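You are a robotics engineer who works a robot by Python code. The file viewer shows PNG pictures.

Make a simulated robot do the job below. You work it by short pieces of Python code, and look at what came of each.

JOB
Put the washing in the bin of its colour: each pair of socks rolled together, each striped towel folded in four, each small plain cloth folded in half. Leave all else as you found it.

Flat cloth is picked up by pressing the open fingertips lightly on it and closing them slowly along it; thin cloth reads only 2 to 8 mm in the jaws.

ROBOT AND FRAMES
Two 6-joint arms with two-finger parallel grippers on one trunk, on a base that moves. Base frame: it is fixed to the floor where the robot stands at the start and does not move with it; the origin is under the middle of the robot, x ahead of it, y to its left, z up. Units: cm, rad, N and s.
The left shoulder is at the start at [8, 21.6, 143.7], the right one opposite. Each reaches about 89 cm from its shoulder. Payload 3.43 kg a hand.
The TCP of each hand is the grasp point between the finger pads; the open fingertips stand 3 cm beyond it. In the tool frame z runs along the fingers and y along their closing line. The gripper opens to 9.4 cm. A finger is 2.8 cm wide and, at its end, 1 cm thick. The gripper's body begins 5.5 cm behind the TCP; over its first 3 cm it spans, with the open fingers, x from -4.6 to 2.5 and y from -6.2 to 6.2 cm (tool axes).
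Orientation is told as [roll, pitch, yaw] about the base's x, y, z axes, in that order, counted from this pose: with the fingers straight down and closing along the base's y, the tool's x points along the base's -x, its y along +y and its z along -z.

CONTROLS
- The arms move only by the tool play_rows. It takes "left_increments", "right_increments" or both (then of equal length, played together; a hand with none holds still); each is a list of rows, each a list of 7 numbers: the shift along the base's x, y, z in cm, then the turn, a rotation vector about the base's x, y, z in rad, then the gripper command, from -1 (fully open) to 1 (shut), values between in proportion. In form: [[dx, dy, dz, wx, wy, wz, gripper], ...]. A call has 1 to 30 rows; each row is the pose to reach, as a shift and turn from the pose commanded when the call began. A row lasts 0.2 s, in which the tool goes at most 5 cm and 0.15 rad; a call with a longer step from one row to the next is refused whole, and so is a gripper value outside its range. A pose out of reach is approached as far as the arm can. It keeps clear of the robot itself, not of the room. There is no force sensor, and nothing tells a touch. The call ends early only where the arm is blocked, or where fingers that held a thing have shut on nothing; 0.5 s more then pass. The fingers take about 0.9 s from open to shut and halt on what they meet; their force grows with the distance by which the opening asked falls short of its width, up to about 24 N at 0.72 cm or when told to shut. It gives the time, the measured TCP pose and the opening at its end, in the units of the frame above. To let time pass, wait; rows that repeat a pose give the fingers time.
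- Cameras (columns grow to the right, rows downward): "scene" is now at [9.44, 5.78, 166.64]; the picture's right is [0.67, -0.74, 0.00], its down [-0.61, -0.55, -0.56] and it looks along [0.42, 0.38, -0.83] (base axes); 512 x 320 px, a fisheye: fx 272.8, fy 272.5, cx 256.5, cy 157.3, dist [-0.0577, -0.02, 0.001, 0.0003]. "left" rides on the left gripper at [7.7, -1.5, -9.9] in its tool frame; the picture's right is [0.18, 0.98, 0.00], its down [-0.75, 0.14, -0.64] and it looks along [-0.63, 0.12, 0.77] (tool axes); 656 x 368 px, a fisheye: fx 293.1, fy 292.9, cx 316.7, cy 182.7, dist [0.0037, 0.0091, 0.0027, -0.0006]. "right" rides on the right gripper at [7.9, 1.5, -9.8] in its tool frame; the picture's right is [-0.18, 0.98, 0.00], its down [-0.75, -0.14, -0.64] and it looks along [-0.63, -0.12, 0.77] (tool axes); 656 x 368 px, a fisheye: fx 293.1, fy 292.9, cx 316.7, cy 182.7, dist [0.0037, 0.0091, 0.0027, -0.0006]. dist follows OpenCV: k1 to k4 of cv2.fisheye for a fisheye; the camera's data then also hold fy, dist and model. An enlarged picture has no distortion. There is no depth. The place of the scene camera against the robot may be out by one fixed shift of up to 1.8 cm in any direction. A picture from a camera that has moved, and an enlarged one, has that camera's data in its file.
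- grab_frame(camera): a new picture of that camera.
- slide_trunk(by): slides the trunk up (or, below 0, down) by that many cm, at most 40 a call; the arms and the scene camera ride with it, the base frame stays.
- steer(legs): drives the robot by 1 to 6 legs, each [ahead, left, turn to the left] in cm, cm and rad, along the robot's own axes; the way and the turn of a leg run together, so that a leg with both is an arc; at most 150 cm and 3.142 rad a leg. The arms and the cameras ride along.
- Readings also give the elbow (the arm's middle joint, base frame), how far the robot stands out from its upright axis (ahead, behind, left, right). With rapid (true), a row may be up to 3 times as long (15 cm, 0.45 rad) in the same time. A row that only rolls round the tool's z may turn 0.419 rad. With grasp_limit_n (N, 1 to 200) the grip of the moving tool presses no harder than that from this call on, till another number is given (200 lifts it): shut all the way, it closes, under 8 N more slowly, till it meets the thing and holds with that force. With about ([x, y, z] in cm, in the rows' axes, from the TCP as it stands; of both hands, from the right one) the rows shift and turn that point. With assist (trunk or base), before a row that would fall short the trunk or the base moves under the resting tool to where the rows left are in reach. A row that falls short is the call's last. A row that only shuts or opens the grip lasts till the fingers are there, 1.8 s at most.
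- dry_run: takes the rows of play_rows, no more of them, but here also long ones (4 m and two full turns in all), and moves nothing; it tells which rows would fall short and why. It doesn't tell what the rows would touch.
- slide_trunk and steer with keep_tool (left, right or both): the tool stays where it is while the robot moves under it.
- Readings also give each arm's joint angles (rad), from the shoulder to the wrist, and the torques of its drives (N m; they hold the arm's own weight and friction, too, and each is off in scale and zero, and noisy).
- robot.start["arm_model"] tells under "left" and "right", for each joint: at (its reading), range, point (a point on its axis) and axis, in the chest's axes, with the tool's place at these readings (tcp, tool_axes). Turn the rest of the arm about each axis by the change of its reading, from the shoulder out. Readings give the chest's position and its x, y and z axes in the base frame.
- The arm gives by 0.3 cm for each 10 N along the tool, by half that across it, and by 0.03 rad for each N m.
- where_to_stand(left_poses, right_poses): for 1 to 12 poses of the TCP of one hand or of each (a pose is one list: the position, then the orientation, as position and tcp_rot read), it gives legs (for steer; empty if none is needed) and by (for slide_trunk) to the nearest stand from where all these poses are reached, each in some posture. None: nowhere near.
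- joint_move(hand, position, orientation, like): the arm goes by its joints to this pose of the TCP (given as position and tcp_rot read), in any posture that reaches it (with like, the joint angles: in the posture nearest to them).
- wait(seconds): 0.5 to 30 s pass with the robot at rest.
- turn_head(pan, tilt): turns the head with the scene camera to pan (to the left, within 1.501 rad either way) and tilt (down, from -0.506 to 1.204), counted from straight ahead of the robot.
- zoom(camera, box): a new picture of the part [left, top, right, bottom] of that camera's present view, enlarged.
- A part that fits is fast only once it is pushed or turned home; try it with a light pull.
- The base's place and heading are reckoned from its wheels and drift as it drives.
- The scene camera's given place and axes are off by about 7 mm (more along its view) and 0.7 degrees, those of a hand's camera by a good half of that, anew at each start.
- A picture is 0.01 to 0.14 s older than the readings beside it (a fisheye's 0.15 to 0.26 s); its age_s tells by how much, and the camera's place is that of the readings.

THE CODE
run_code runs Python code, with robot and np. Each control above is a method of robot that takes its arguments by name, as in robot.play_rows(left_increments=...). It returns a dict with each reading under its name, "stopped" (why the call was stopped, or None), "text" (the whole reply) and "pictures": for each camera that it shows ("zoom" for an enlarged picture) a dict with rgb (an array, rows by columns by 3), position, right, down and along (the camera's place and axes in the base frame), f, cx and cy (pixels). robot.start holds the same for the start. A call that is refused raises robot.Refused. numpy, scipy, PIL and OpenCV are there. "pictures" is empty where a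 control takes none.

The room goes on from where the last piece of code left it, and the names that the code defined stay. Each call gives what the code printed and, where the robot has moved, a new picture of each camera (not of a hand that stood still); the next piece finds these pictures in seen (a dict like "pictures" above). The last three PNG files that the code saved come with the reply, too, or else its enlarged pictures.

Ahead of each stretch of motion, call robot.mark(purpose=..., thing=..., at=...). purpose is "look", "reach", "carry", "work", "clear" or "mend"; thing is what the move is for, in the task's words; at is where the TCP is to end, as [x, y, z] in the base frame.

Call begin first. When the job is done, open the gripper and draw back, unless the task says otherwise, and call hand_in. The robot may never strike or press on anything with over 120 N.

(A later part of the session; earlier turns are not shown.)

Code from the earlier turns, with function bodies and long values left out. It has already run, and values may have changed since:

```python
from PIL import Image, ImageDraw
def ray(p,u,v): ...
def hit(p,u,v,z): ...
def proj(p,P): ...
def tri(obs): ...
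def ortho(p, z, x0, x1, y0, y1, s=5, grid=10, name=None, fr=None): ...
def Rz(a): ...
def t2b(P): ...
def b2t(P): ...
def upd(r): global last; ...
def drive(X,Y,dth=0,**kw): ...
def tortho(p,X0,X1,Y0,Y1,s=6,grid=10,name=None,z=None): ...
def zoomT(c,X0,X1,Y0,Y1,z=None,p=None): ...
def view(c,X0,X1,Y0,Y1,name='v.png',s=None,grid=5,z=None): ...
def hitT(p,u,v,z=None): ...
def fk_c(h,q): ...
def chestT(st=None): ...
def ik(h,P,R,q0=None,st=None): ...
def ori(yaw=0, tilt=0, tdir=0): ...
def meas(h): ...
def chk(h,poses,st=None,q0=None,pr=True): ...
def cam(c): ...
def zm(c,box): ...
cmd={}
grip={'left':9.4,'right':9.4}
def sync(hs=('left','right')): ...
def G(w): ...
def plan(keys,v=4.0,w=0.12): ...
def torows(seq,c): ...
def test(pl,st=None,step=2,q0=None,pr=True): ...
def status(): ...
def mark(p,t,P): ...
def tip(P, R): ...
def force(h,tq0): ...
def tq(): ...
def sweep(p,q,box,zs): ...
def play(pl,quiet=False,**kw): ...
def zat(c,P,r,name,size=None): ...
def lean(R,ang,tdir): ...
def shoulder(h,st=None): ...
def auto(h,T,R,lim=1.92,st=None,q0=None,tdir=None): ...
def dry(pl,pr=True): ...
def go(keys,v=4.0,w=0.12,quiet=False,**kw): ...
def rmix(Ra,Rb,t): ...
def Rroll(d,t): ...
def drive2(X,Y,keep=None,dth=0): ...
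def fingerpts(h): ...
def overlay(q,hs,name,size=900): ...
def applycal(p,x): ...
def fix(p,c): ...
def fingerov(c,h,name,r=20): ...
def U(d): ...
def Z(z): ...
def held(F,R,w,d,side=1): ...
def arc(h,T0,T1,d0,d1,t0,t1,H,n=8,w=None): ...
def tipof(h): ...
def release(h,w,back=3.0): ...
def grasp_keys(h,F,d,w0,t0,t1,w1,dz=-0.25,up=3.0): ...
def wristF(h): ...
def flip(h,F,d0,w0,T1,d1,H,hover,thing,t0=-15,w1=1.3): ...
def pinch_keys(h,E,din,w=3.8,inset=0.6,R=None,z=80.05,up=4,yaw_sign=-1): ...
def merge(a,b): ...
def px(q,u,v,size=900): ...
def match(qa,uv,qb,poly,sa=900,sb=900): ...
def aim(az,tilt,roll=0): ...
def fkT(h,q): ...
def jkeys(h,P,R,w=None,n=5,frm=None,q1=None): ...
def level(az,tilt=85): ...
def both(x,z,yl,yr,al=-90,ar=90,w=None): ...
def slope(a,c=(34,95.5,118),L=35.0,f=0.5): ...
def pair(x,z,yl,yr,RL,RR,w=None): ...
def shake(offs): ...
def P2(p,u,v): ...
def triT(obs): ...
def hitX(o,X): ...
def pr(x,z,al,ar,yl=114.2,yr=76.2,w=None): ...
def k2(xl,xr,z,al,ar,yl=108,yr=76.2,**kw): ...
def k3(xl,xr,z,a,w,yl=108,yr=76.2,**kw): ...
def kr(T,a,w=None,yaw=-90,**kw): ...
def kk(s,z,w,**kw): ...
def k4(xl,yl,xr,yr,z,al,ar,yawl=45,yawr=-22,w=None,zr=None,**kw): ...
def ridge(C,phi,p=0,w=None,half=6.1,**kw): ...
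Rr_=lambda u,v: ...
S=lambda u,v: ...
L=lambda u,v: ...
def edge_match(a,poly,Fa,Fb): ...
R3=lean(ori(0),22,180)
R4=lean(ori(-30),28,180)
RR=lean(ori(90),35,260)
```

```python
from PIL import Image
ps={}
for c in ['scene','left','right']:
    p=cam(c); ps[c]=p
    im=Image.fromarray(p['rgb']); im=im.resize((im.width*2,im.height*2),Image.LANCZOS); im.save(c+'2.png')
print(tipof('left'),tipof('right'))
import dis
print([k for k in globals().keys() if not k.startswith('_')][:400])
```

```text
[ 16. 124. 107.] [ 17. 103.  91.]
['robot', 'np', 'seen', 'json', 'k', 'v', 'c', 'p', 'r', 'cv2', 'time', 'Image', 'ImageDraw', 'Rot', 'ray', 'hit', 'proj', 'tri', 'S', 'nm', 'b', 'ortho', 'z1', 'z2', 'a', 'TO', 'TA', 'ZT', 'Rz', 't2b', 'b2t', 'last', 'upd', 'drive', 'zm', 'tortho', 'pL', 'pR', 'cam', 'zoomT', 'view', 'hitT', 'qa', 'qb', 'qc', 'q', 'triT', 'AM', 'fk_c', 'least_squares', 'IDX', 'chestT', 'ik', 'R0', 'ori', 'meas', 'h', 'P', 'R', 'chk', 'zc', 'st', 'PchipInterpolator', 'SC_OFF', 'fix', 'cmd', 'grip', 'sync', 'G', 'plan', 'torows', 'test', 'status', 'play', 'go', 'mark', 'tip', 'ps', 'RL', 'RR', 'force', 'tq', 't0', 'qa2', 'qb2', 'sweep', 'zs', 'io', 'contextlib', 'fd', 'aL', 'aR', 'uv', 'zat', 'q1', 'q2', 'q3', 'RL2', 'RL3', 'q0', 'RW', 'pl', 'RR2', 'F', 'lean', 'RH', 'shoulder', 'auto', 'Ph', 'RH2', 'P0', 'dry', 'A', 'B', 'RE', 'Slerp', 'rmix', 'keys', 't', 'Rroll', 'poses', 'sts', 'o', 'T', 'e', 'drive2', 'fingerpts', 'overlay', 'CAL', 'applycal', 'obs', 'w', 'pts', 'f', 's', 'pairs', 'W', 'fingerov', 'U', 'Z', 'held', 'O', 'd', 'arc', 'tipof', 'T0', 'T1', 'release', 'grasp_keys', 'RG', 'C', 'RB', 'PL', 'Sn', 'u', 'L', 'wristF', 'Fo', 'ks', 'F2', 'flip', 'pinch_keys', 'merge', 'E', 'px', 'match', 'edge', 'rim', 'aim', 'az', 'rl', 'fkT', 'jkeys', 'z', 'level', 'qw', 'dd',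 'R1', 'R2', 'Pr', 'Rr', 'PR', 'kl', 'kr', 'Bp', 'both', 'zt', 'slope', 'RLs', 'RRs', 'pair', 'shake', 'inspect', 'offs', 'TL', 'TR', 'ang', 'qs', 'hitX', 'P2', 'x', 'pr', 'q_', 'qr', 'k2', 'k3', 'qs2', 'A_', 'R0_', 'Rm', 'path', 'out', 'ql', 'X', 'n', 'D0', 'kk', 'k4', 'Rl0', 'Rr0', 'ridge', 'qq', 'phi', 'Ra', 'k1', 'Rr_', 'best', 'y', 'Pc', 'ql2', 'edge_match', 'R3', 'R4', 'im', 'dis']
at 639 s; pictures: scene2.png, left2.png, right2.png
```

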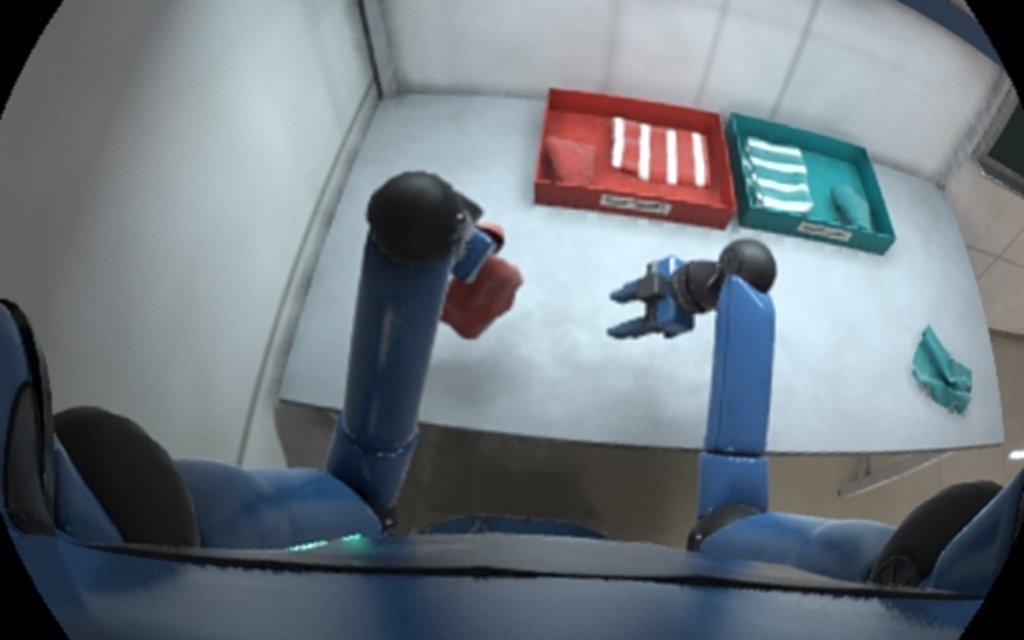

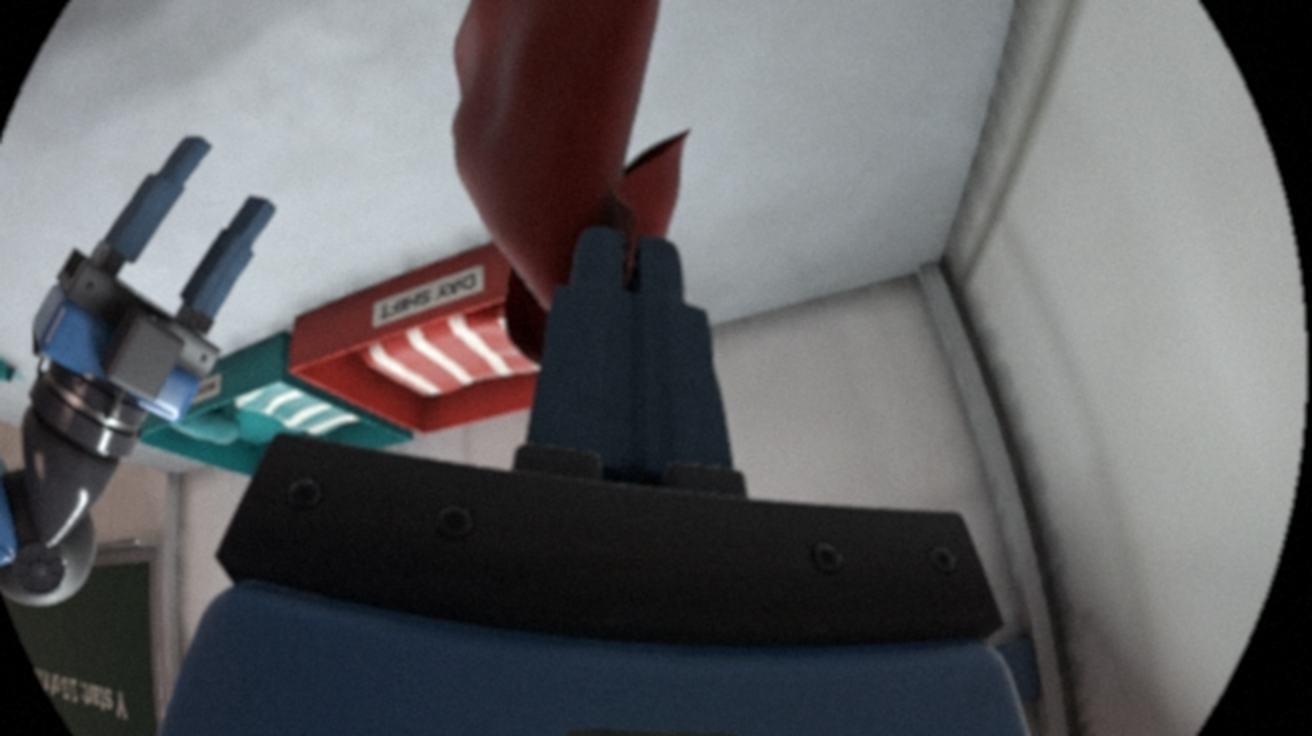

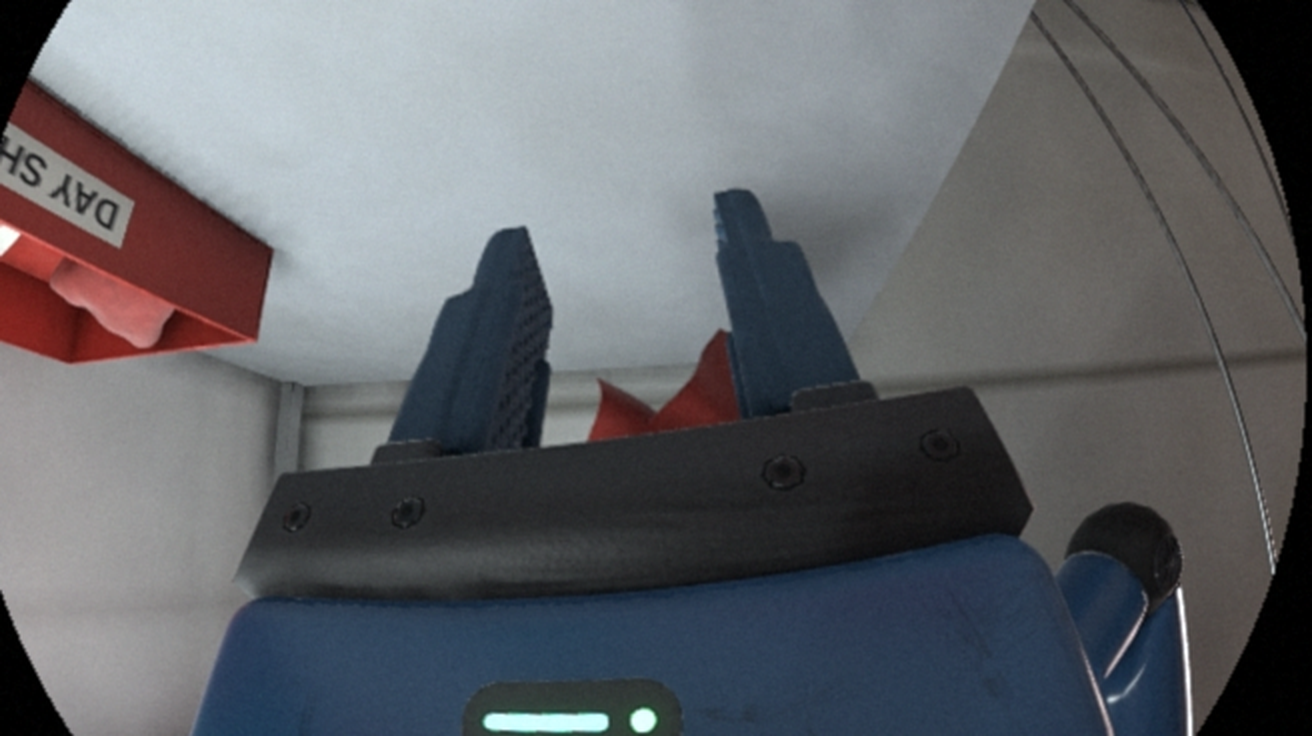

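```python
qs=zat('scene',[16,123,95],38,'a.png',size=900)
ql=zat('left',[16,123,95],130,'b.png',size=900)
qr=zat('right',[16,123,88],90,'c.png',size=900)
print(triT([P2(ps['left'],688,130),P2(ps['right'],600,380)]))
print(triT([P2(ps['left'],688,130),P2(ps['right'],722,332)]))
```

```text
(array([ 25.2, 126.4,  90.1]), array([2.31, 2.31]))
(array([ 19.5, 125.2,  90.6]), array([6.05, 6.05]))
at 639 s; pictures: a.png, b.png, c.png
```

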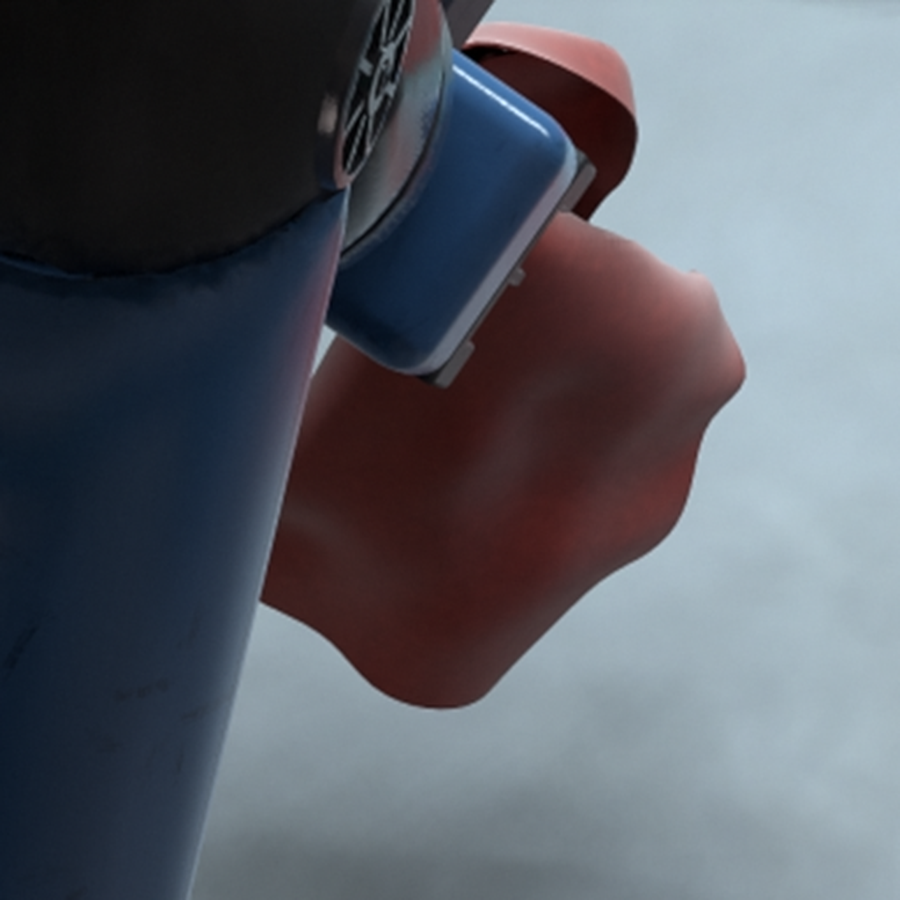

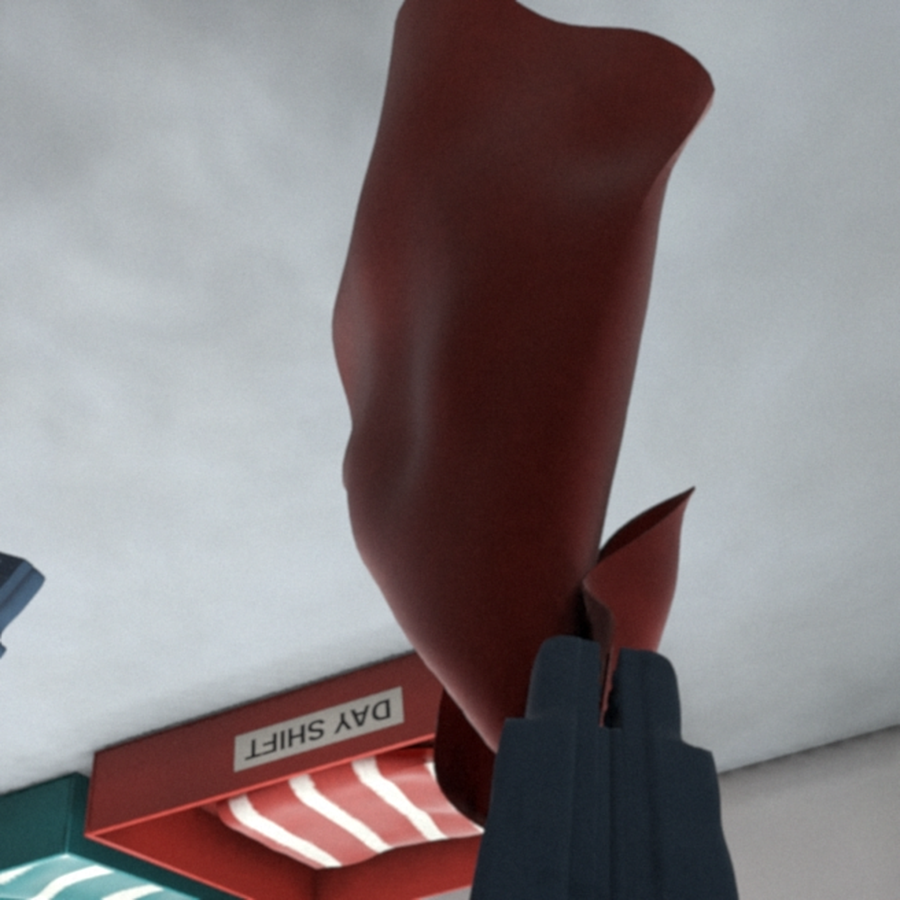

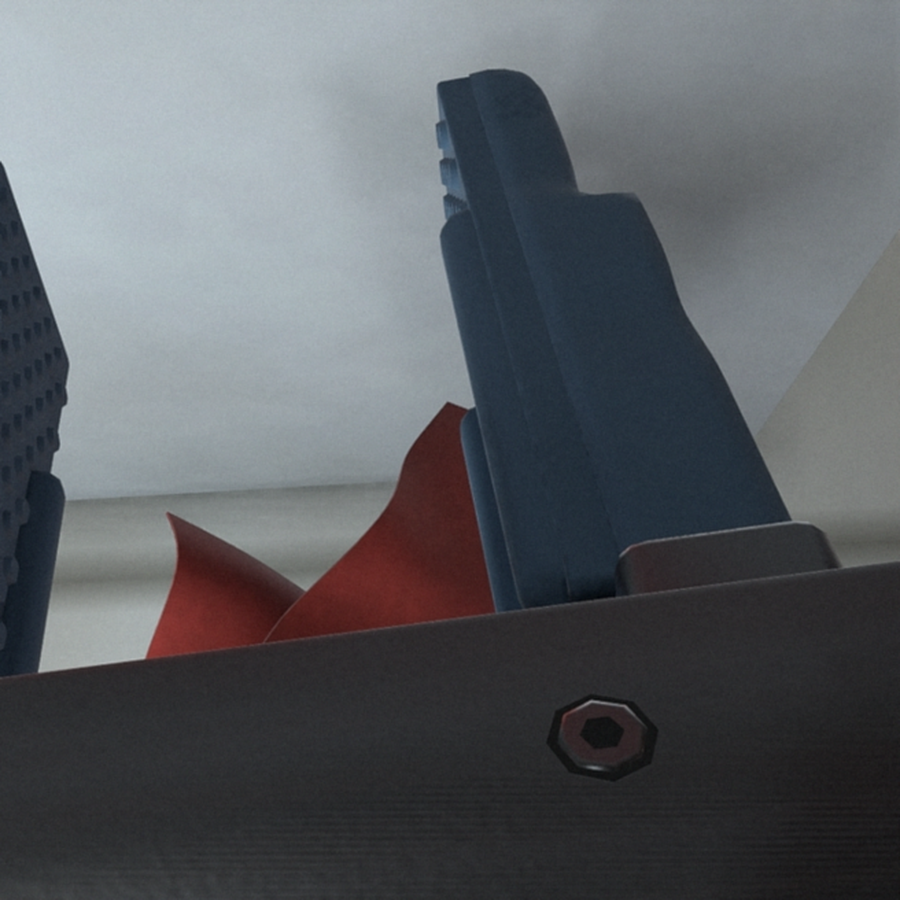

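```python
for a in [(694,488),(713,90)]:
    for b in [(168,514),(450,403)]:
        print(a,b,triT([px(ql,*a),px(qr,*b)]))
for a in [(694,488),(713,90)]:
    for b in [(450,708),(745,372),(697,272),(262,600)]:
        print('s',a,b,triT([px(ql,*a),px(qs,*b)]))
ql2=zat('left',[12,123,88],110,'b.png',size=900)
```

```text
(694, 488) (168, 514) (array([ 25.4, 126.6,  89.9]), array([2.33, 2.33]))
(694, 488) (450, 403) (array([ 19.6, 125.3,  90.5]), array([6.14, 6.14]))
(713, 90) (168, 514) (array([ 21.7, 130. ,  86. ]), array([3.25, 3.25]))
(713, 90) (450, 403) (array([ 16.9, 130.1,  85. ]), array([1.54, 1.54]))
s (694, 488) (450, 708) (array([  2.5, 123.5, 113.9]), array([3.6, 3.6]))
s (694, 488) (745, 372) (array([ 17.4, 121.5,  99.8]), array([5.28, 5.28]))
s (694, 488) (697, 272) (array([ 25.3, 122.4,  91.8]), array([4.36, 4.36]))
s (694, 488) (262, 600) (array([  4.6, 125.3, 112.3]), array([1.73, 1.73]))
s (713, 90) (450, 708) (array([ -0.3, 122.7, 119.8]), array([3.6, 3.6]))
s (713, 90) (745, 372) (array([-55.9, 112.3, 226.6]), array([2.09, 2.09]))
s (713, 90) (697, 272) (array([-43.2, 113.8, 202.1]), array([3.1, 3.1]))
s (713, 90) (262, 600) (array([ 18.9, 130.3,  82.3]), array([0.98, 0.98]))
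at 639 s; pictures: b.png
```

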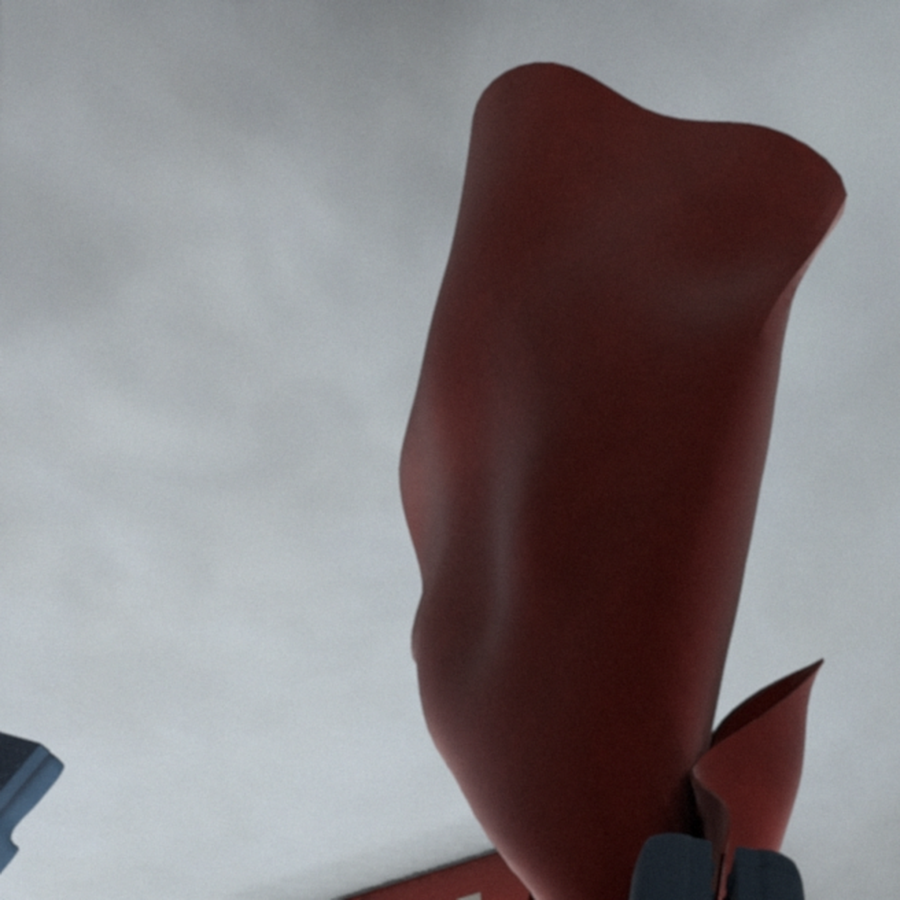

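```python
print(auto('left',np.array([24,110,107.]),ori(-115)))
print(tip(np.array([24,110,107.]),ori(-115)))
Ra=lean(ori(-110),28,170); Rb=lean(ori(-110),15,150); Rc=lean(ori(-110),10,120)
Rr=lean(ori(90),25,250)
keys=[{'left':(tip(np.array([23,110,107.]),Ra),Ra,0),'right':(tip(np.array([20,90,93.]),Rr),Rr,4.5)},
      {'left':(tip(np.array([23,116,99.]),Rb),Rb,0)},
      {'left':(tip(np.array([23,126,90.]),Rc),Rc,0)},
      {'left':(tip(np.array([23,132,87.]),Rc),Rc,0)}]
pl=plan(keys,v=3.0,w=0.14); dry(pl)
```

```text
(array([ 22.83, 110.6 , 109.7 ]), array([[ 0.43,  0.82,  0.39],
       [ 0.9 , -0.38, -0.2 ],
       [-0.02,  0.44, -0.9 ]]))
[ 24. 110. 110.]
20 rows: every row is in reach
at 639 s; pictures: scene
```

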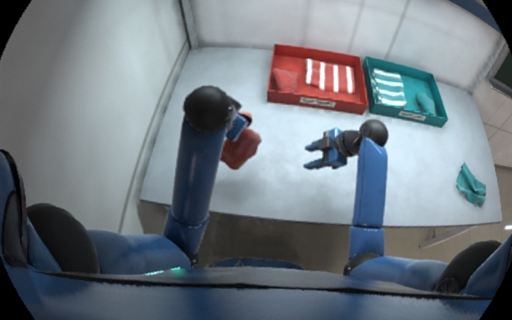

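```python
mark('work','red cloth',tip(np.array([23,132,87.]),Rc))
play(pl)
view('scene',0,45,95,145,'a.png')
p=cam('left'); Image.fromarray(p['rgb']).resize((1312,736),Image.LANCZOS).save('b.png')
view('left',0,45,95,145,'c.png')
```

```text
left at [ 22.69 132.49  89.95] err [-0.05  0.03 -0.  ] rot err 0.006 w 0.22 tq [0.06, 12.16, 7.51, 0.1, 0.01, -0.01]
right at [19.6  88.72 95.7 ] err [ 0.03 -0.09 -0.02] rot err 0.002 w 4.55 tq [0.09, 11.93, 8.71, 0.43, 0.11, -0.08]
chest [-30.64 112.28 140.36] clock 643.5
at 644 s; pictures: scene, right, left, a.png, b.png, c.png
```

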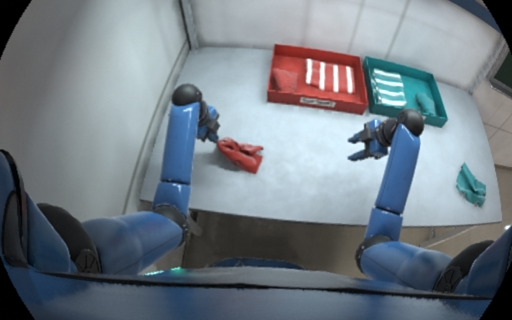

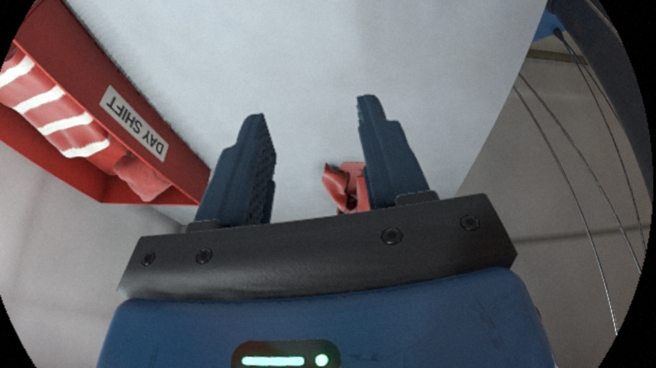

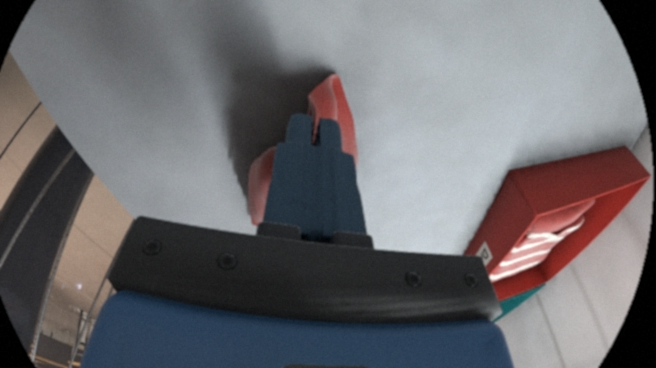

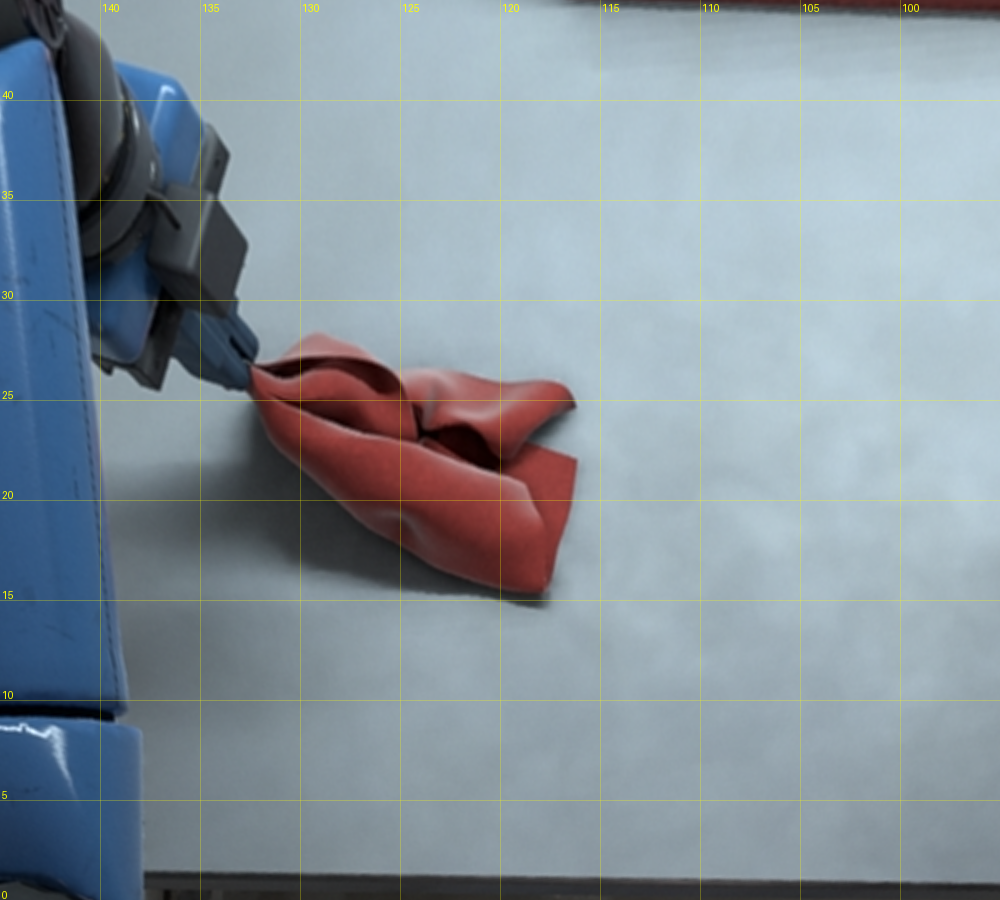

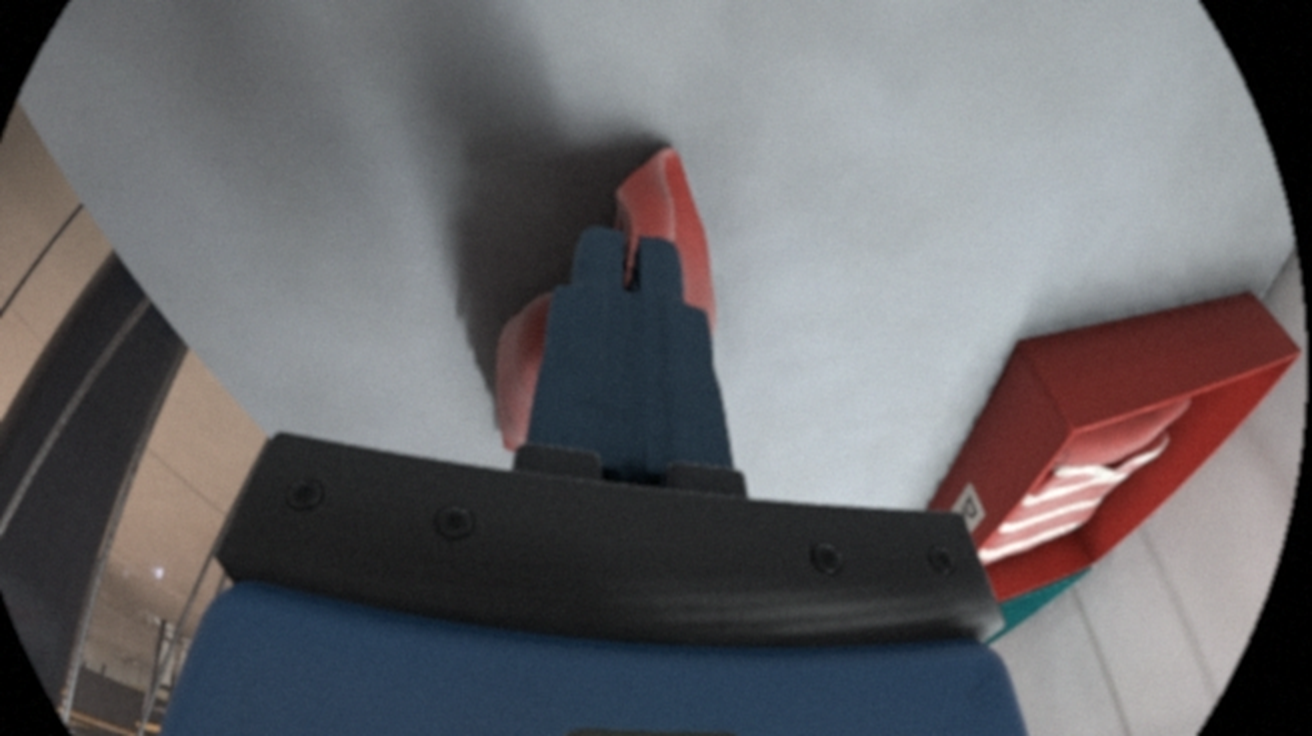

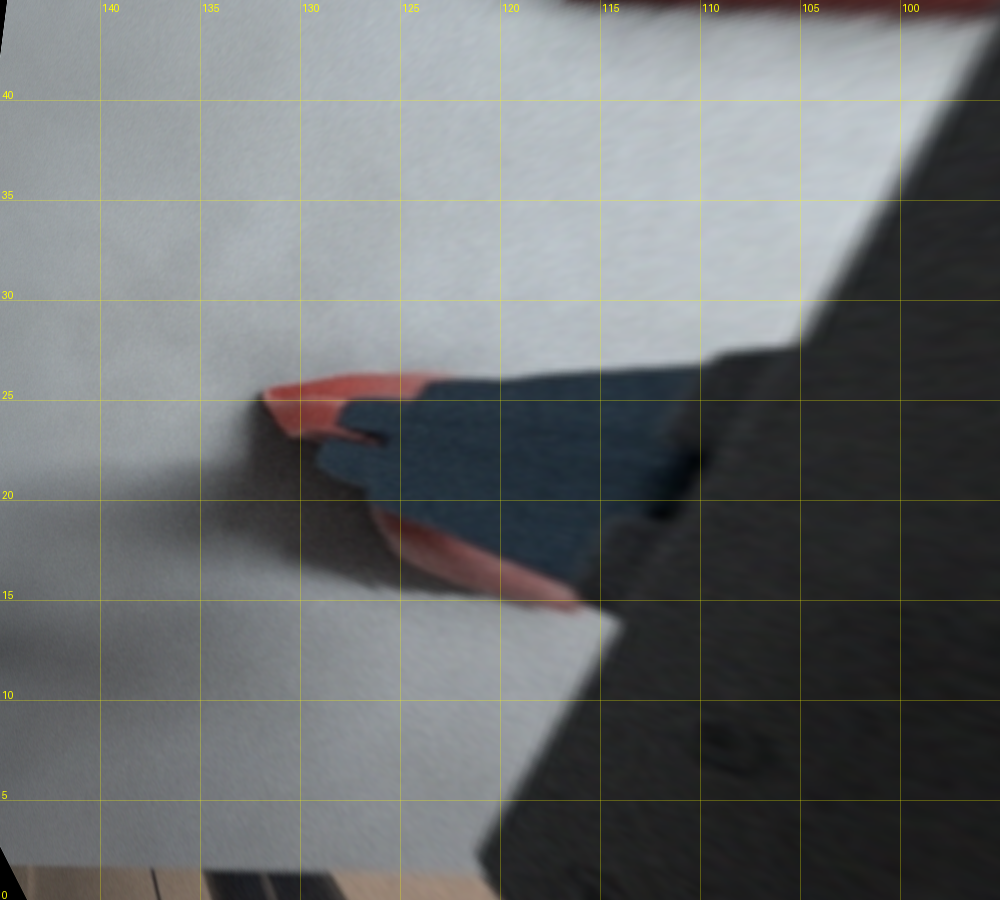

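```python
qs=zat('scene',[22,123,82],27,'a.png',size=1000)
qr=zat('right',[22,121,82],45,'b.png',size=1000)
```

```text
at 644 s; pictures: a.png, b.png
```

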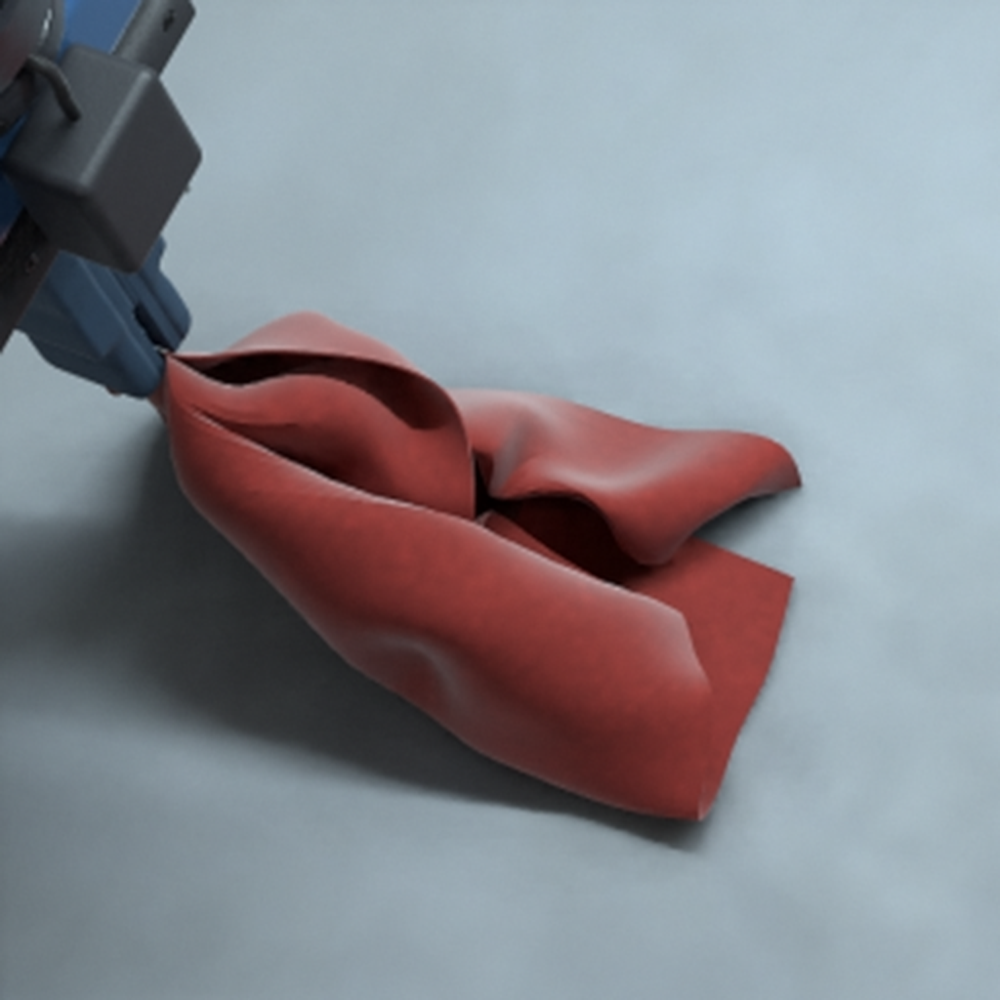

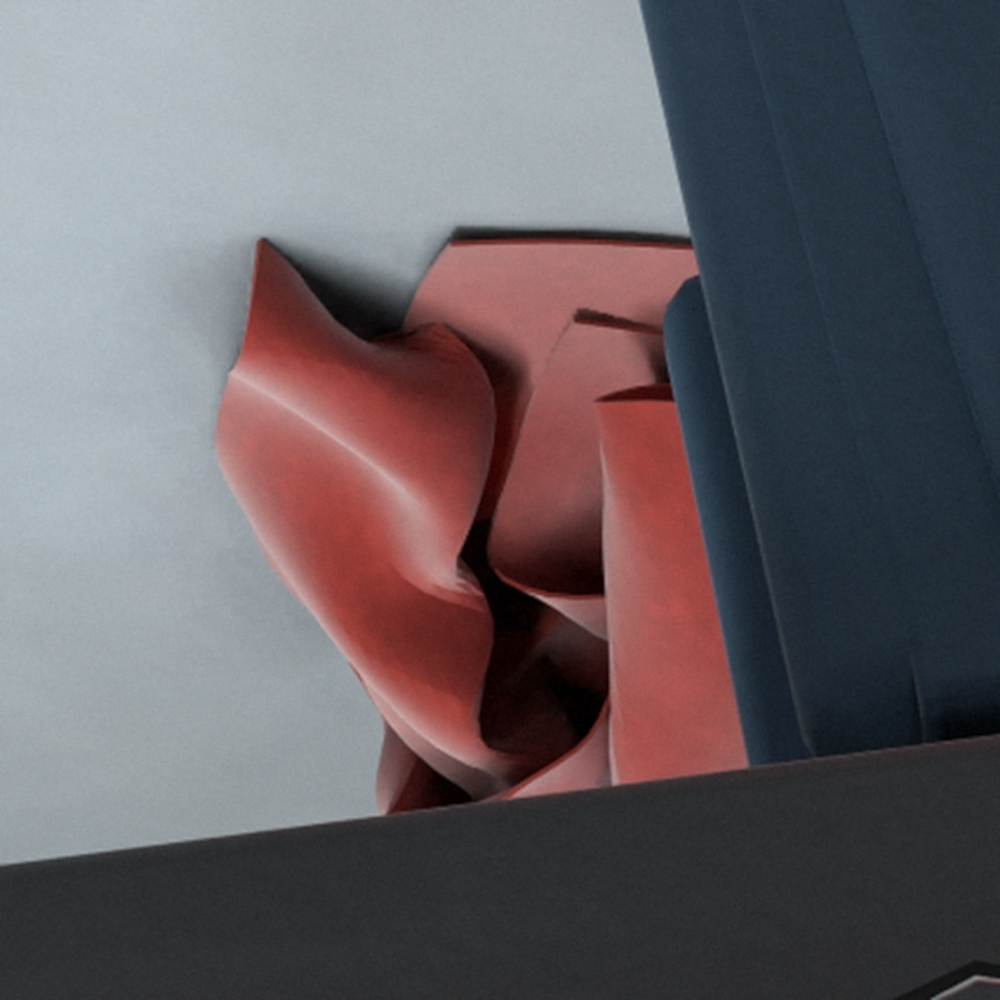

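```python
pxs=lambda q,u,v: px(q,u,v,size=1000)
print('C3',triT([pxs(qs,801,487),pxs(qr,262,238)]))
print('C1',triT([pxs(qs,794,578),pxs(qr,452,241)]))
print('fold',triT([pxs(qs,652,565),pxs(qr,460,340)]))
print('kink',triT([pxs(qs,495,497),pxs(qr,484,735)]))
print('kink2',triT([pxs(qs,595,503),pxs(qr,458,560)]))
print('ridge',triT([pxs(qs,745,436),pxs(qr,232,372)]))
print(hitT(*pxs(qs,801,487),z=80.1),hitT(*pxs(qr,262,238),z=80.1),hitT(*pxs(qs,794,578),z=80.2),hitT(*pxs(qr,452,241),z=80.2))
print(hitT(*pxs(qs,695,537),z=80.2))
kk=pinch_keys('right',np.array([25.0,116.4]),np.array([0,1.]),w=4.4,inset=0.5,R=lean(ori(0),8,180))
print(kk)
```

```text
C3 (array([ 24.7, 116.2,  79.9]), array([0.12, 0.12]))
C1 (array([ 22. , 116.1,  80.1]), array([0.09, 0.09]))
fold (array([ 22.3, 119.6,  79.8]), array([0.16, 0.16]))
kink (array([ 21.8, 123.2,  84.5]), array([0.6, 0.6]))
kink2 (array([ 22.4, 121. ,  82.8]), array([0.2, 0.2]))
ridge (array([ 25.3, 117.6,  81.3]), array([0.14, 0.14]))
[ 24.5  116.16  80.1 ] [ 24.78 115.96  80.1 ] [ 21.91 116.1   80.2 ] [ 22.12 116.08  80.2 ]
[ 22.79 118.62  80.2 ]
Traceback (most recent call last):
  File "code190", line 10, in <module>
    kk=pinch_keys('right',np.array([25.0,116.4]),np.array([0,1.]),w=4.4,inset=0.5,R=lean(ori(0),8,180))
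  File "code77", line 6, in pinch_keys
    F=np.array([E[0],E[1],z+low*0.8])+(inset+w)*U(din)
                                                ~^^^^^
  File "code44", line 2, in U
    def U(d): return np.array([np.cos(np.radians(d)),np.sin(np.radians(d)),0.])
                     ~~~~~~~~^^^^^^^^^^^^^^^^^^^^^^^^^^^^^^^^^^^^^^^^^^^^^^^^^^
ValueError: setting an array element with a sequence. The requested array has an inhomogeneous shape after 1 dimensions. The detected shape was (3,) + inhomogeneous part.
at 644 s; pictures: none, as the robot has not moved
```

```python
def show(keys):
    for k_ in keys:
        s=''
        for h in ('left','right'):
            if h in k_:
                P_,R_,w_=k_[h][:3]
                s+=f"{h[0]} tip {np.round(P_+3*R_[:,2],2)} z {np.round(R_[:,2],2)} y {np.round(R_[:,1],2)} w {w_} | "
        print(s,{a:b for a,b in k_.items() if a not in('left','right')})
kk=pinch_keys('right',np.array([25.2,115.5]),90,w=3.9,inset=0.0,R=lean(ori(0),8,200))
show(kk)
print(ik('right',*kk[-1]['right'][:2]))
print(ik('right',*cmd['right']))
```

```text
r tip [ 25.21 117.45  84.1 ] z [ 0.13  0.05 -0.99] y [-0.    1.    0.05] w 3.9 |  {}
r tip [ 25.21 117.45  80.1 ] z [ 0.13  0.05 -0.99] y [-0.    1.    0.05] w 3.9 |  {'n': 3}
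 {'n': 1}
r tip [ 25.2  119.    80.18] z [ 0.13  0.05 -0.99] y [-0.    1.    0.05] w 0 |  {'n': 6}
 {'n': 2}
Traceback (most recent call last):
  File "code191", line 11, in <module>
    print(ik('right',*kk[-1]['right'][:2]))
                      ~~~~~~^^^^^^^^^
KeyError: 'right'
at 644 s; pictures: none, as the robot has not moved
```

```python
Rp=lean(ori(0),8,220)
kk=pinch_keys('right',np.array([25.3,115.3]),90,w=3.7,inset=0.0,R=Rp,z=80.05,up=5)
mark('reach','red cloth',kk[1]['right'][0])
go(kk,v=4.0,w=0.14)
qs=zat('scene',[23,121,82],27,'a.png',size=1000)
qr=zat('right',tipof('right'),110,'b.png',size=1000)
```

```text
left at [ 22.65 132.45  89.98] err [-0.09  0.    0.03] rot err 0.004 w 0.22 tq [0.34, 12.57, 7.31, 0.18, 0.1, -0.05]
right at [ 25.05 118.3   83.27] err [ 0.06 -0.04  0.15] rot err 0.002 w 0.2 tq [-0.18, 15.58, 7.06, -0.02, 0.07, -0.06]
chest [-30.7  112.3  140.36] clock 649.5
at 650 s; pictures: scene, right, a.png, b.png
```

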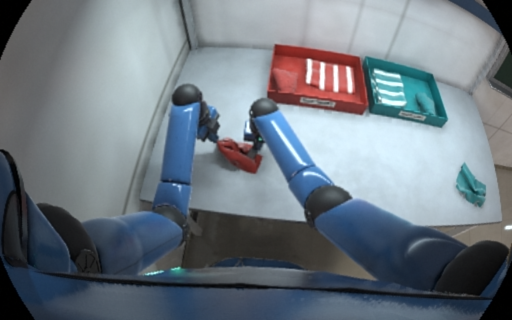

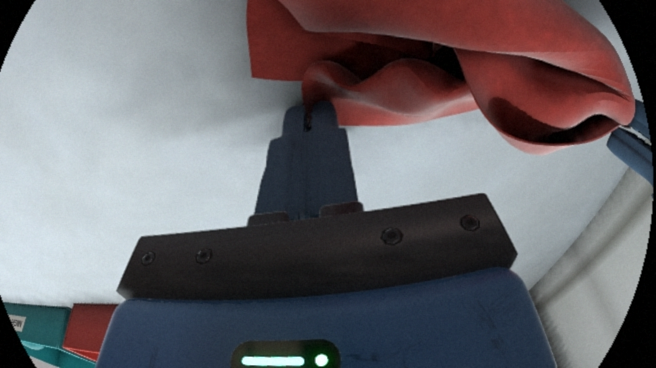

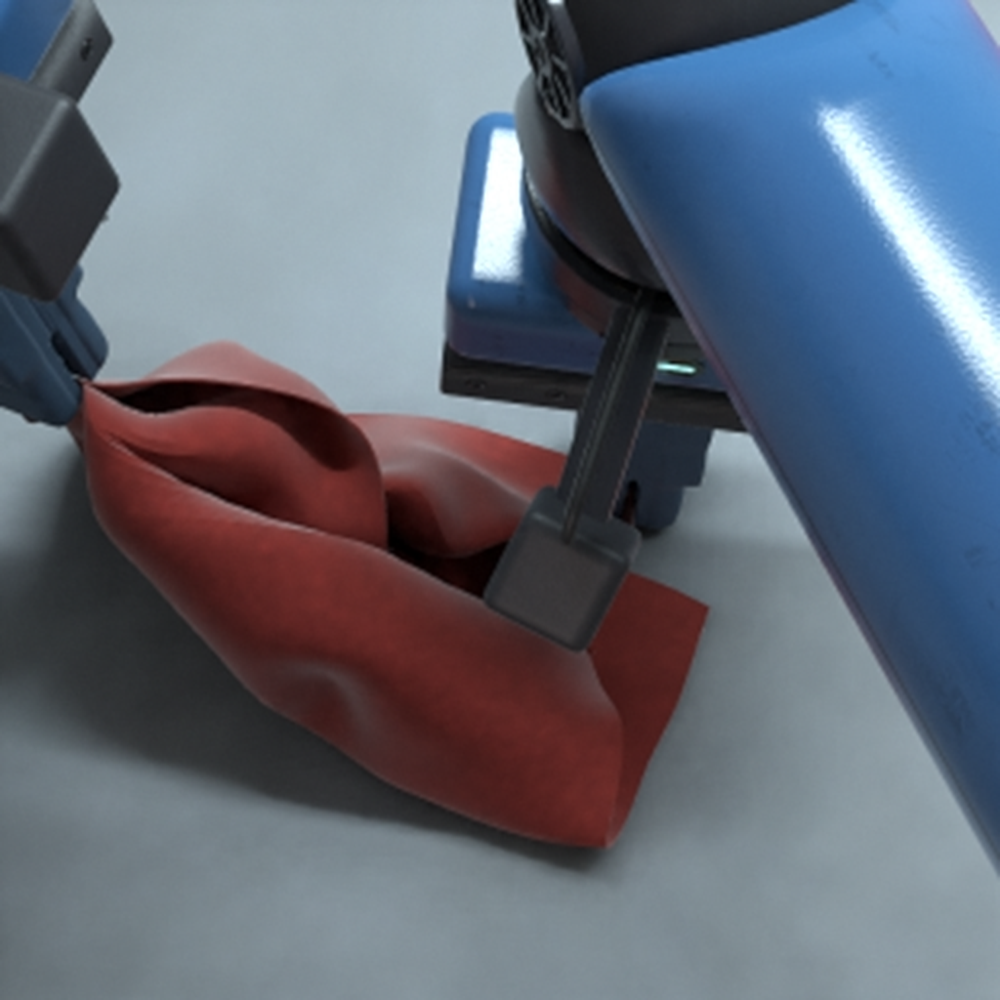

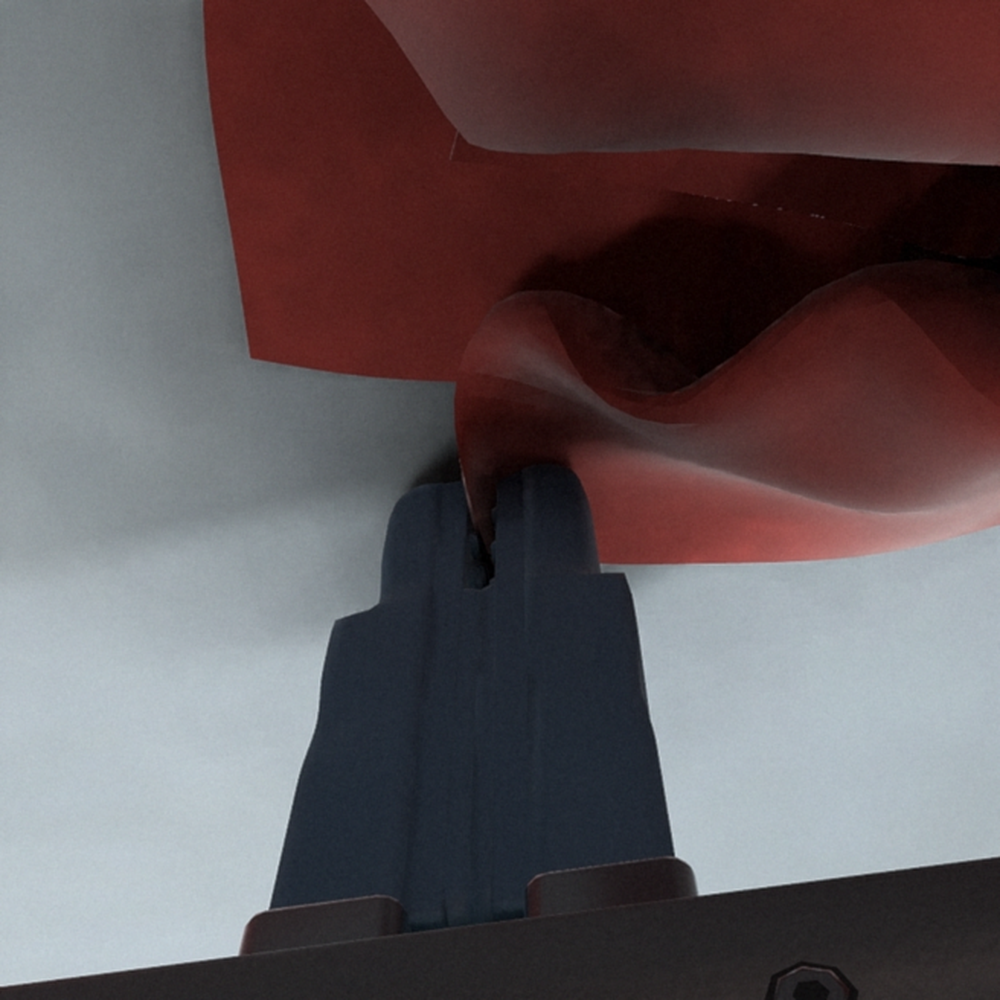

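```python
Rl=lean(ori(-110),26,165); Rr=lean(ori(-10),26,195)
keys=[{'left':(tip(np.array([22,128,93.]),lean(ori(-110),14,150)),lean(ori(-110),14,150),0),'right':(tip(np.array([23.5,113,90.]),lean(ori(0),14,200)),lean(ori(0),14,200),0)},
      {'left':(tip(np.array([19,122,108.]),Rl),Rl,0),'right':(tip(np.array([19,106,108.]),Rr),Rr,0)}]
mark('work','red cloth',keys[-1]['right'][0])
go(keys,v=3.5)
qs=zat('scene',[19,114,98],45,'a.png',size=1000)
qr=zat('right',[19,114,100],150,'b.png',size=1000)
ql=zat('left',[19,114,100],150,'c.png',size=1000)
```

```text
left hand would fall short: row 9 (row 9: joint 5 at its end (1 is at the shoulder); short by 1.9 cm and 0.017 rad; the last pose is in reach with the trunk moved by 5.0 cm; with assist the robot looks for a place from which the rows are in reach)
right hand would fall short: row 9 (row 9: joint 5 at its end (1 is at the shoulder); short by 1.2 cm and 0.017 rad; the last pose is in reach with the trunk moved by 5.0 cm; with assist the robot looks for a place from which the rows are in reach)
left 9 rows; short: [(8, 0.9)] 
   min [-0.28  0.15  1.66 -0.01 -2.01 -1.89] max [ 0.    0.21  2.29  0.15 -1.75 -1.64]
right 9 rows; short: [(8, 0.7)] 
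   min [-0.5   0.22  1.18 -0.06 -2.01  0.46] max [-0.38  0.43  2.26  0.01 -1.43  0.52]
Traceback (most recent call last):
  File "code193", line 5, in <module>
    go(keys,v=3.5)
    ~~^^^^^^^^^^^^
  File "code35", line 6, in go
    print(r['text']);test(pl);raise Exception('not played')
                              ^^^^^^^^^^^^^^^^^^^^^^^^^^^^^
Exception: not played
at 650 s; pictures: scene
```

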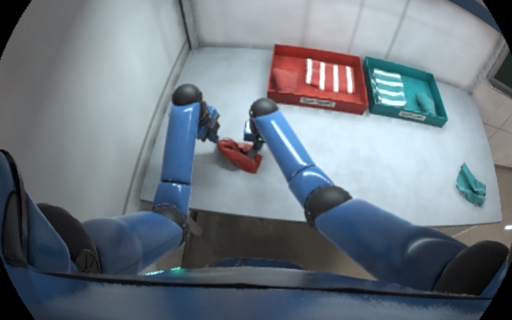

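```python
Rl=lean(ori(-110),34,172); Rr=lean(ori(-10),34,188)
keys=[{'left':(tip(np.array([22,128,93.]),lean(ori(-110),16,150)),lean(ori(-110),16,150),0),'right':(tip(np.array([23.5,113,90.]),lean(ori(0),16,200)),lean(ori(0),16,200),0)},
      {'left':(tip(np.array([20,122,107.]),Rl),Rl,0),'right':(tip(np.array([20,106,107.]),Rr),Rr,0)}]
mark('work','red cloth',keys[-1]['right'][0])
go(keys,v=3.5)
qs=zat('scene',[20,114,98],45,'a.png',size=1000)
qr=zat('right',[20,114,100],150,'b.png',size=1000)
ql=zat('left',[20,114,100],150,'c.png',size=1000)
```

```text
left at [ 18.31 122.29 109.47] err [-0.03  0.06 -0.02] rot err 0.002 w 0.23 tq [0.9, 9.97, 5.97, -0.02, 0.79, -0.11]
right at [ 18.41 105.73 109.44] err [ 0.07 -0.04 -0.05] rot err 0.004 w 0.2 tq [-0.21, 11.02, 7.45, -0.26, 0.92, -0.03]
chest [-30.59 112.33 140.35] clock 651.9
at 654 s; pictures: scene, right, left, a.png, b.png, c.png
```

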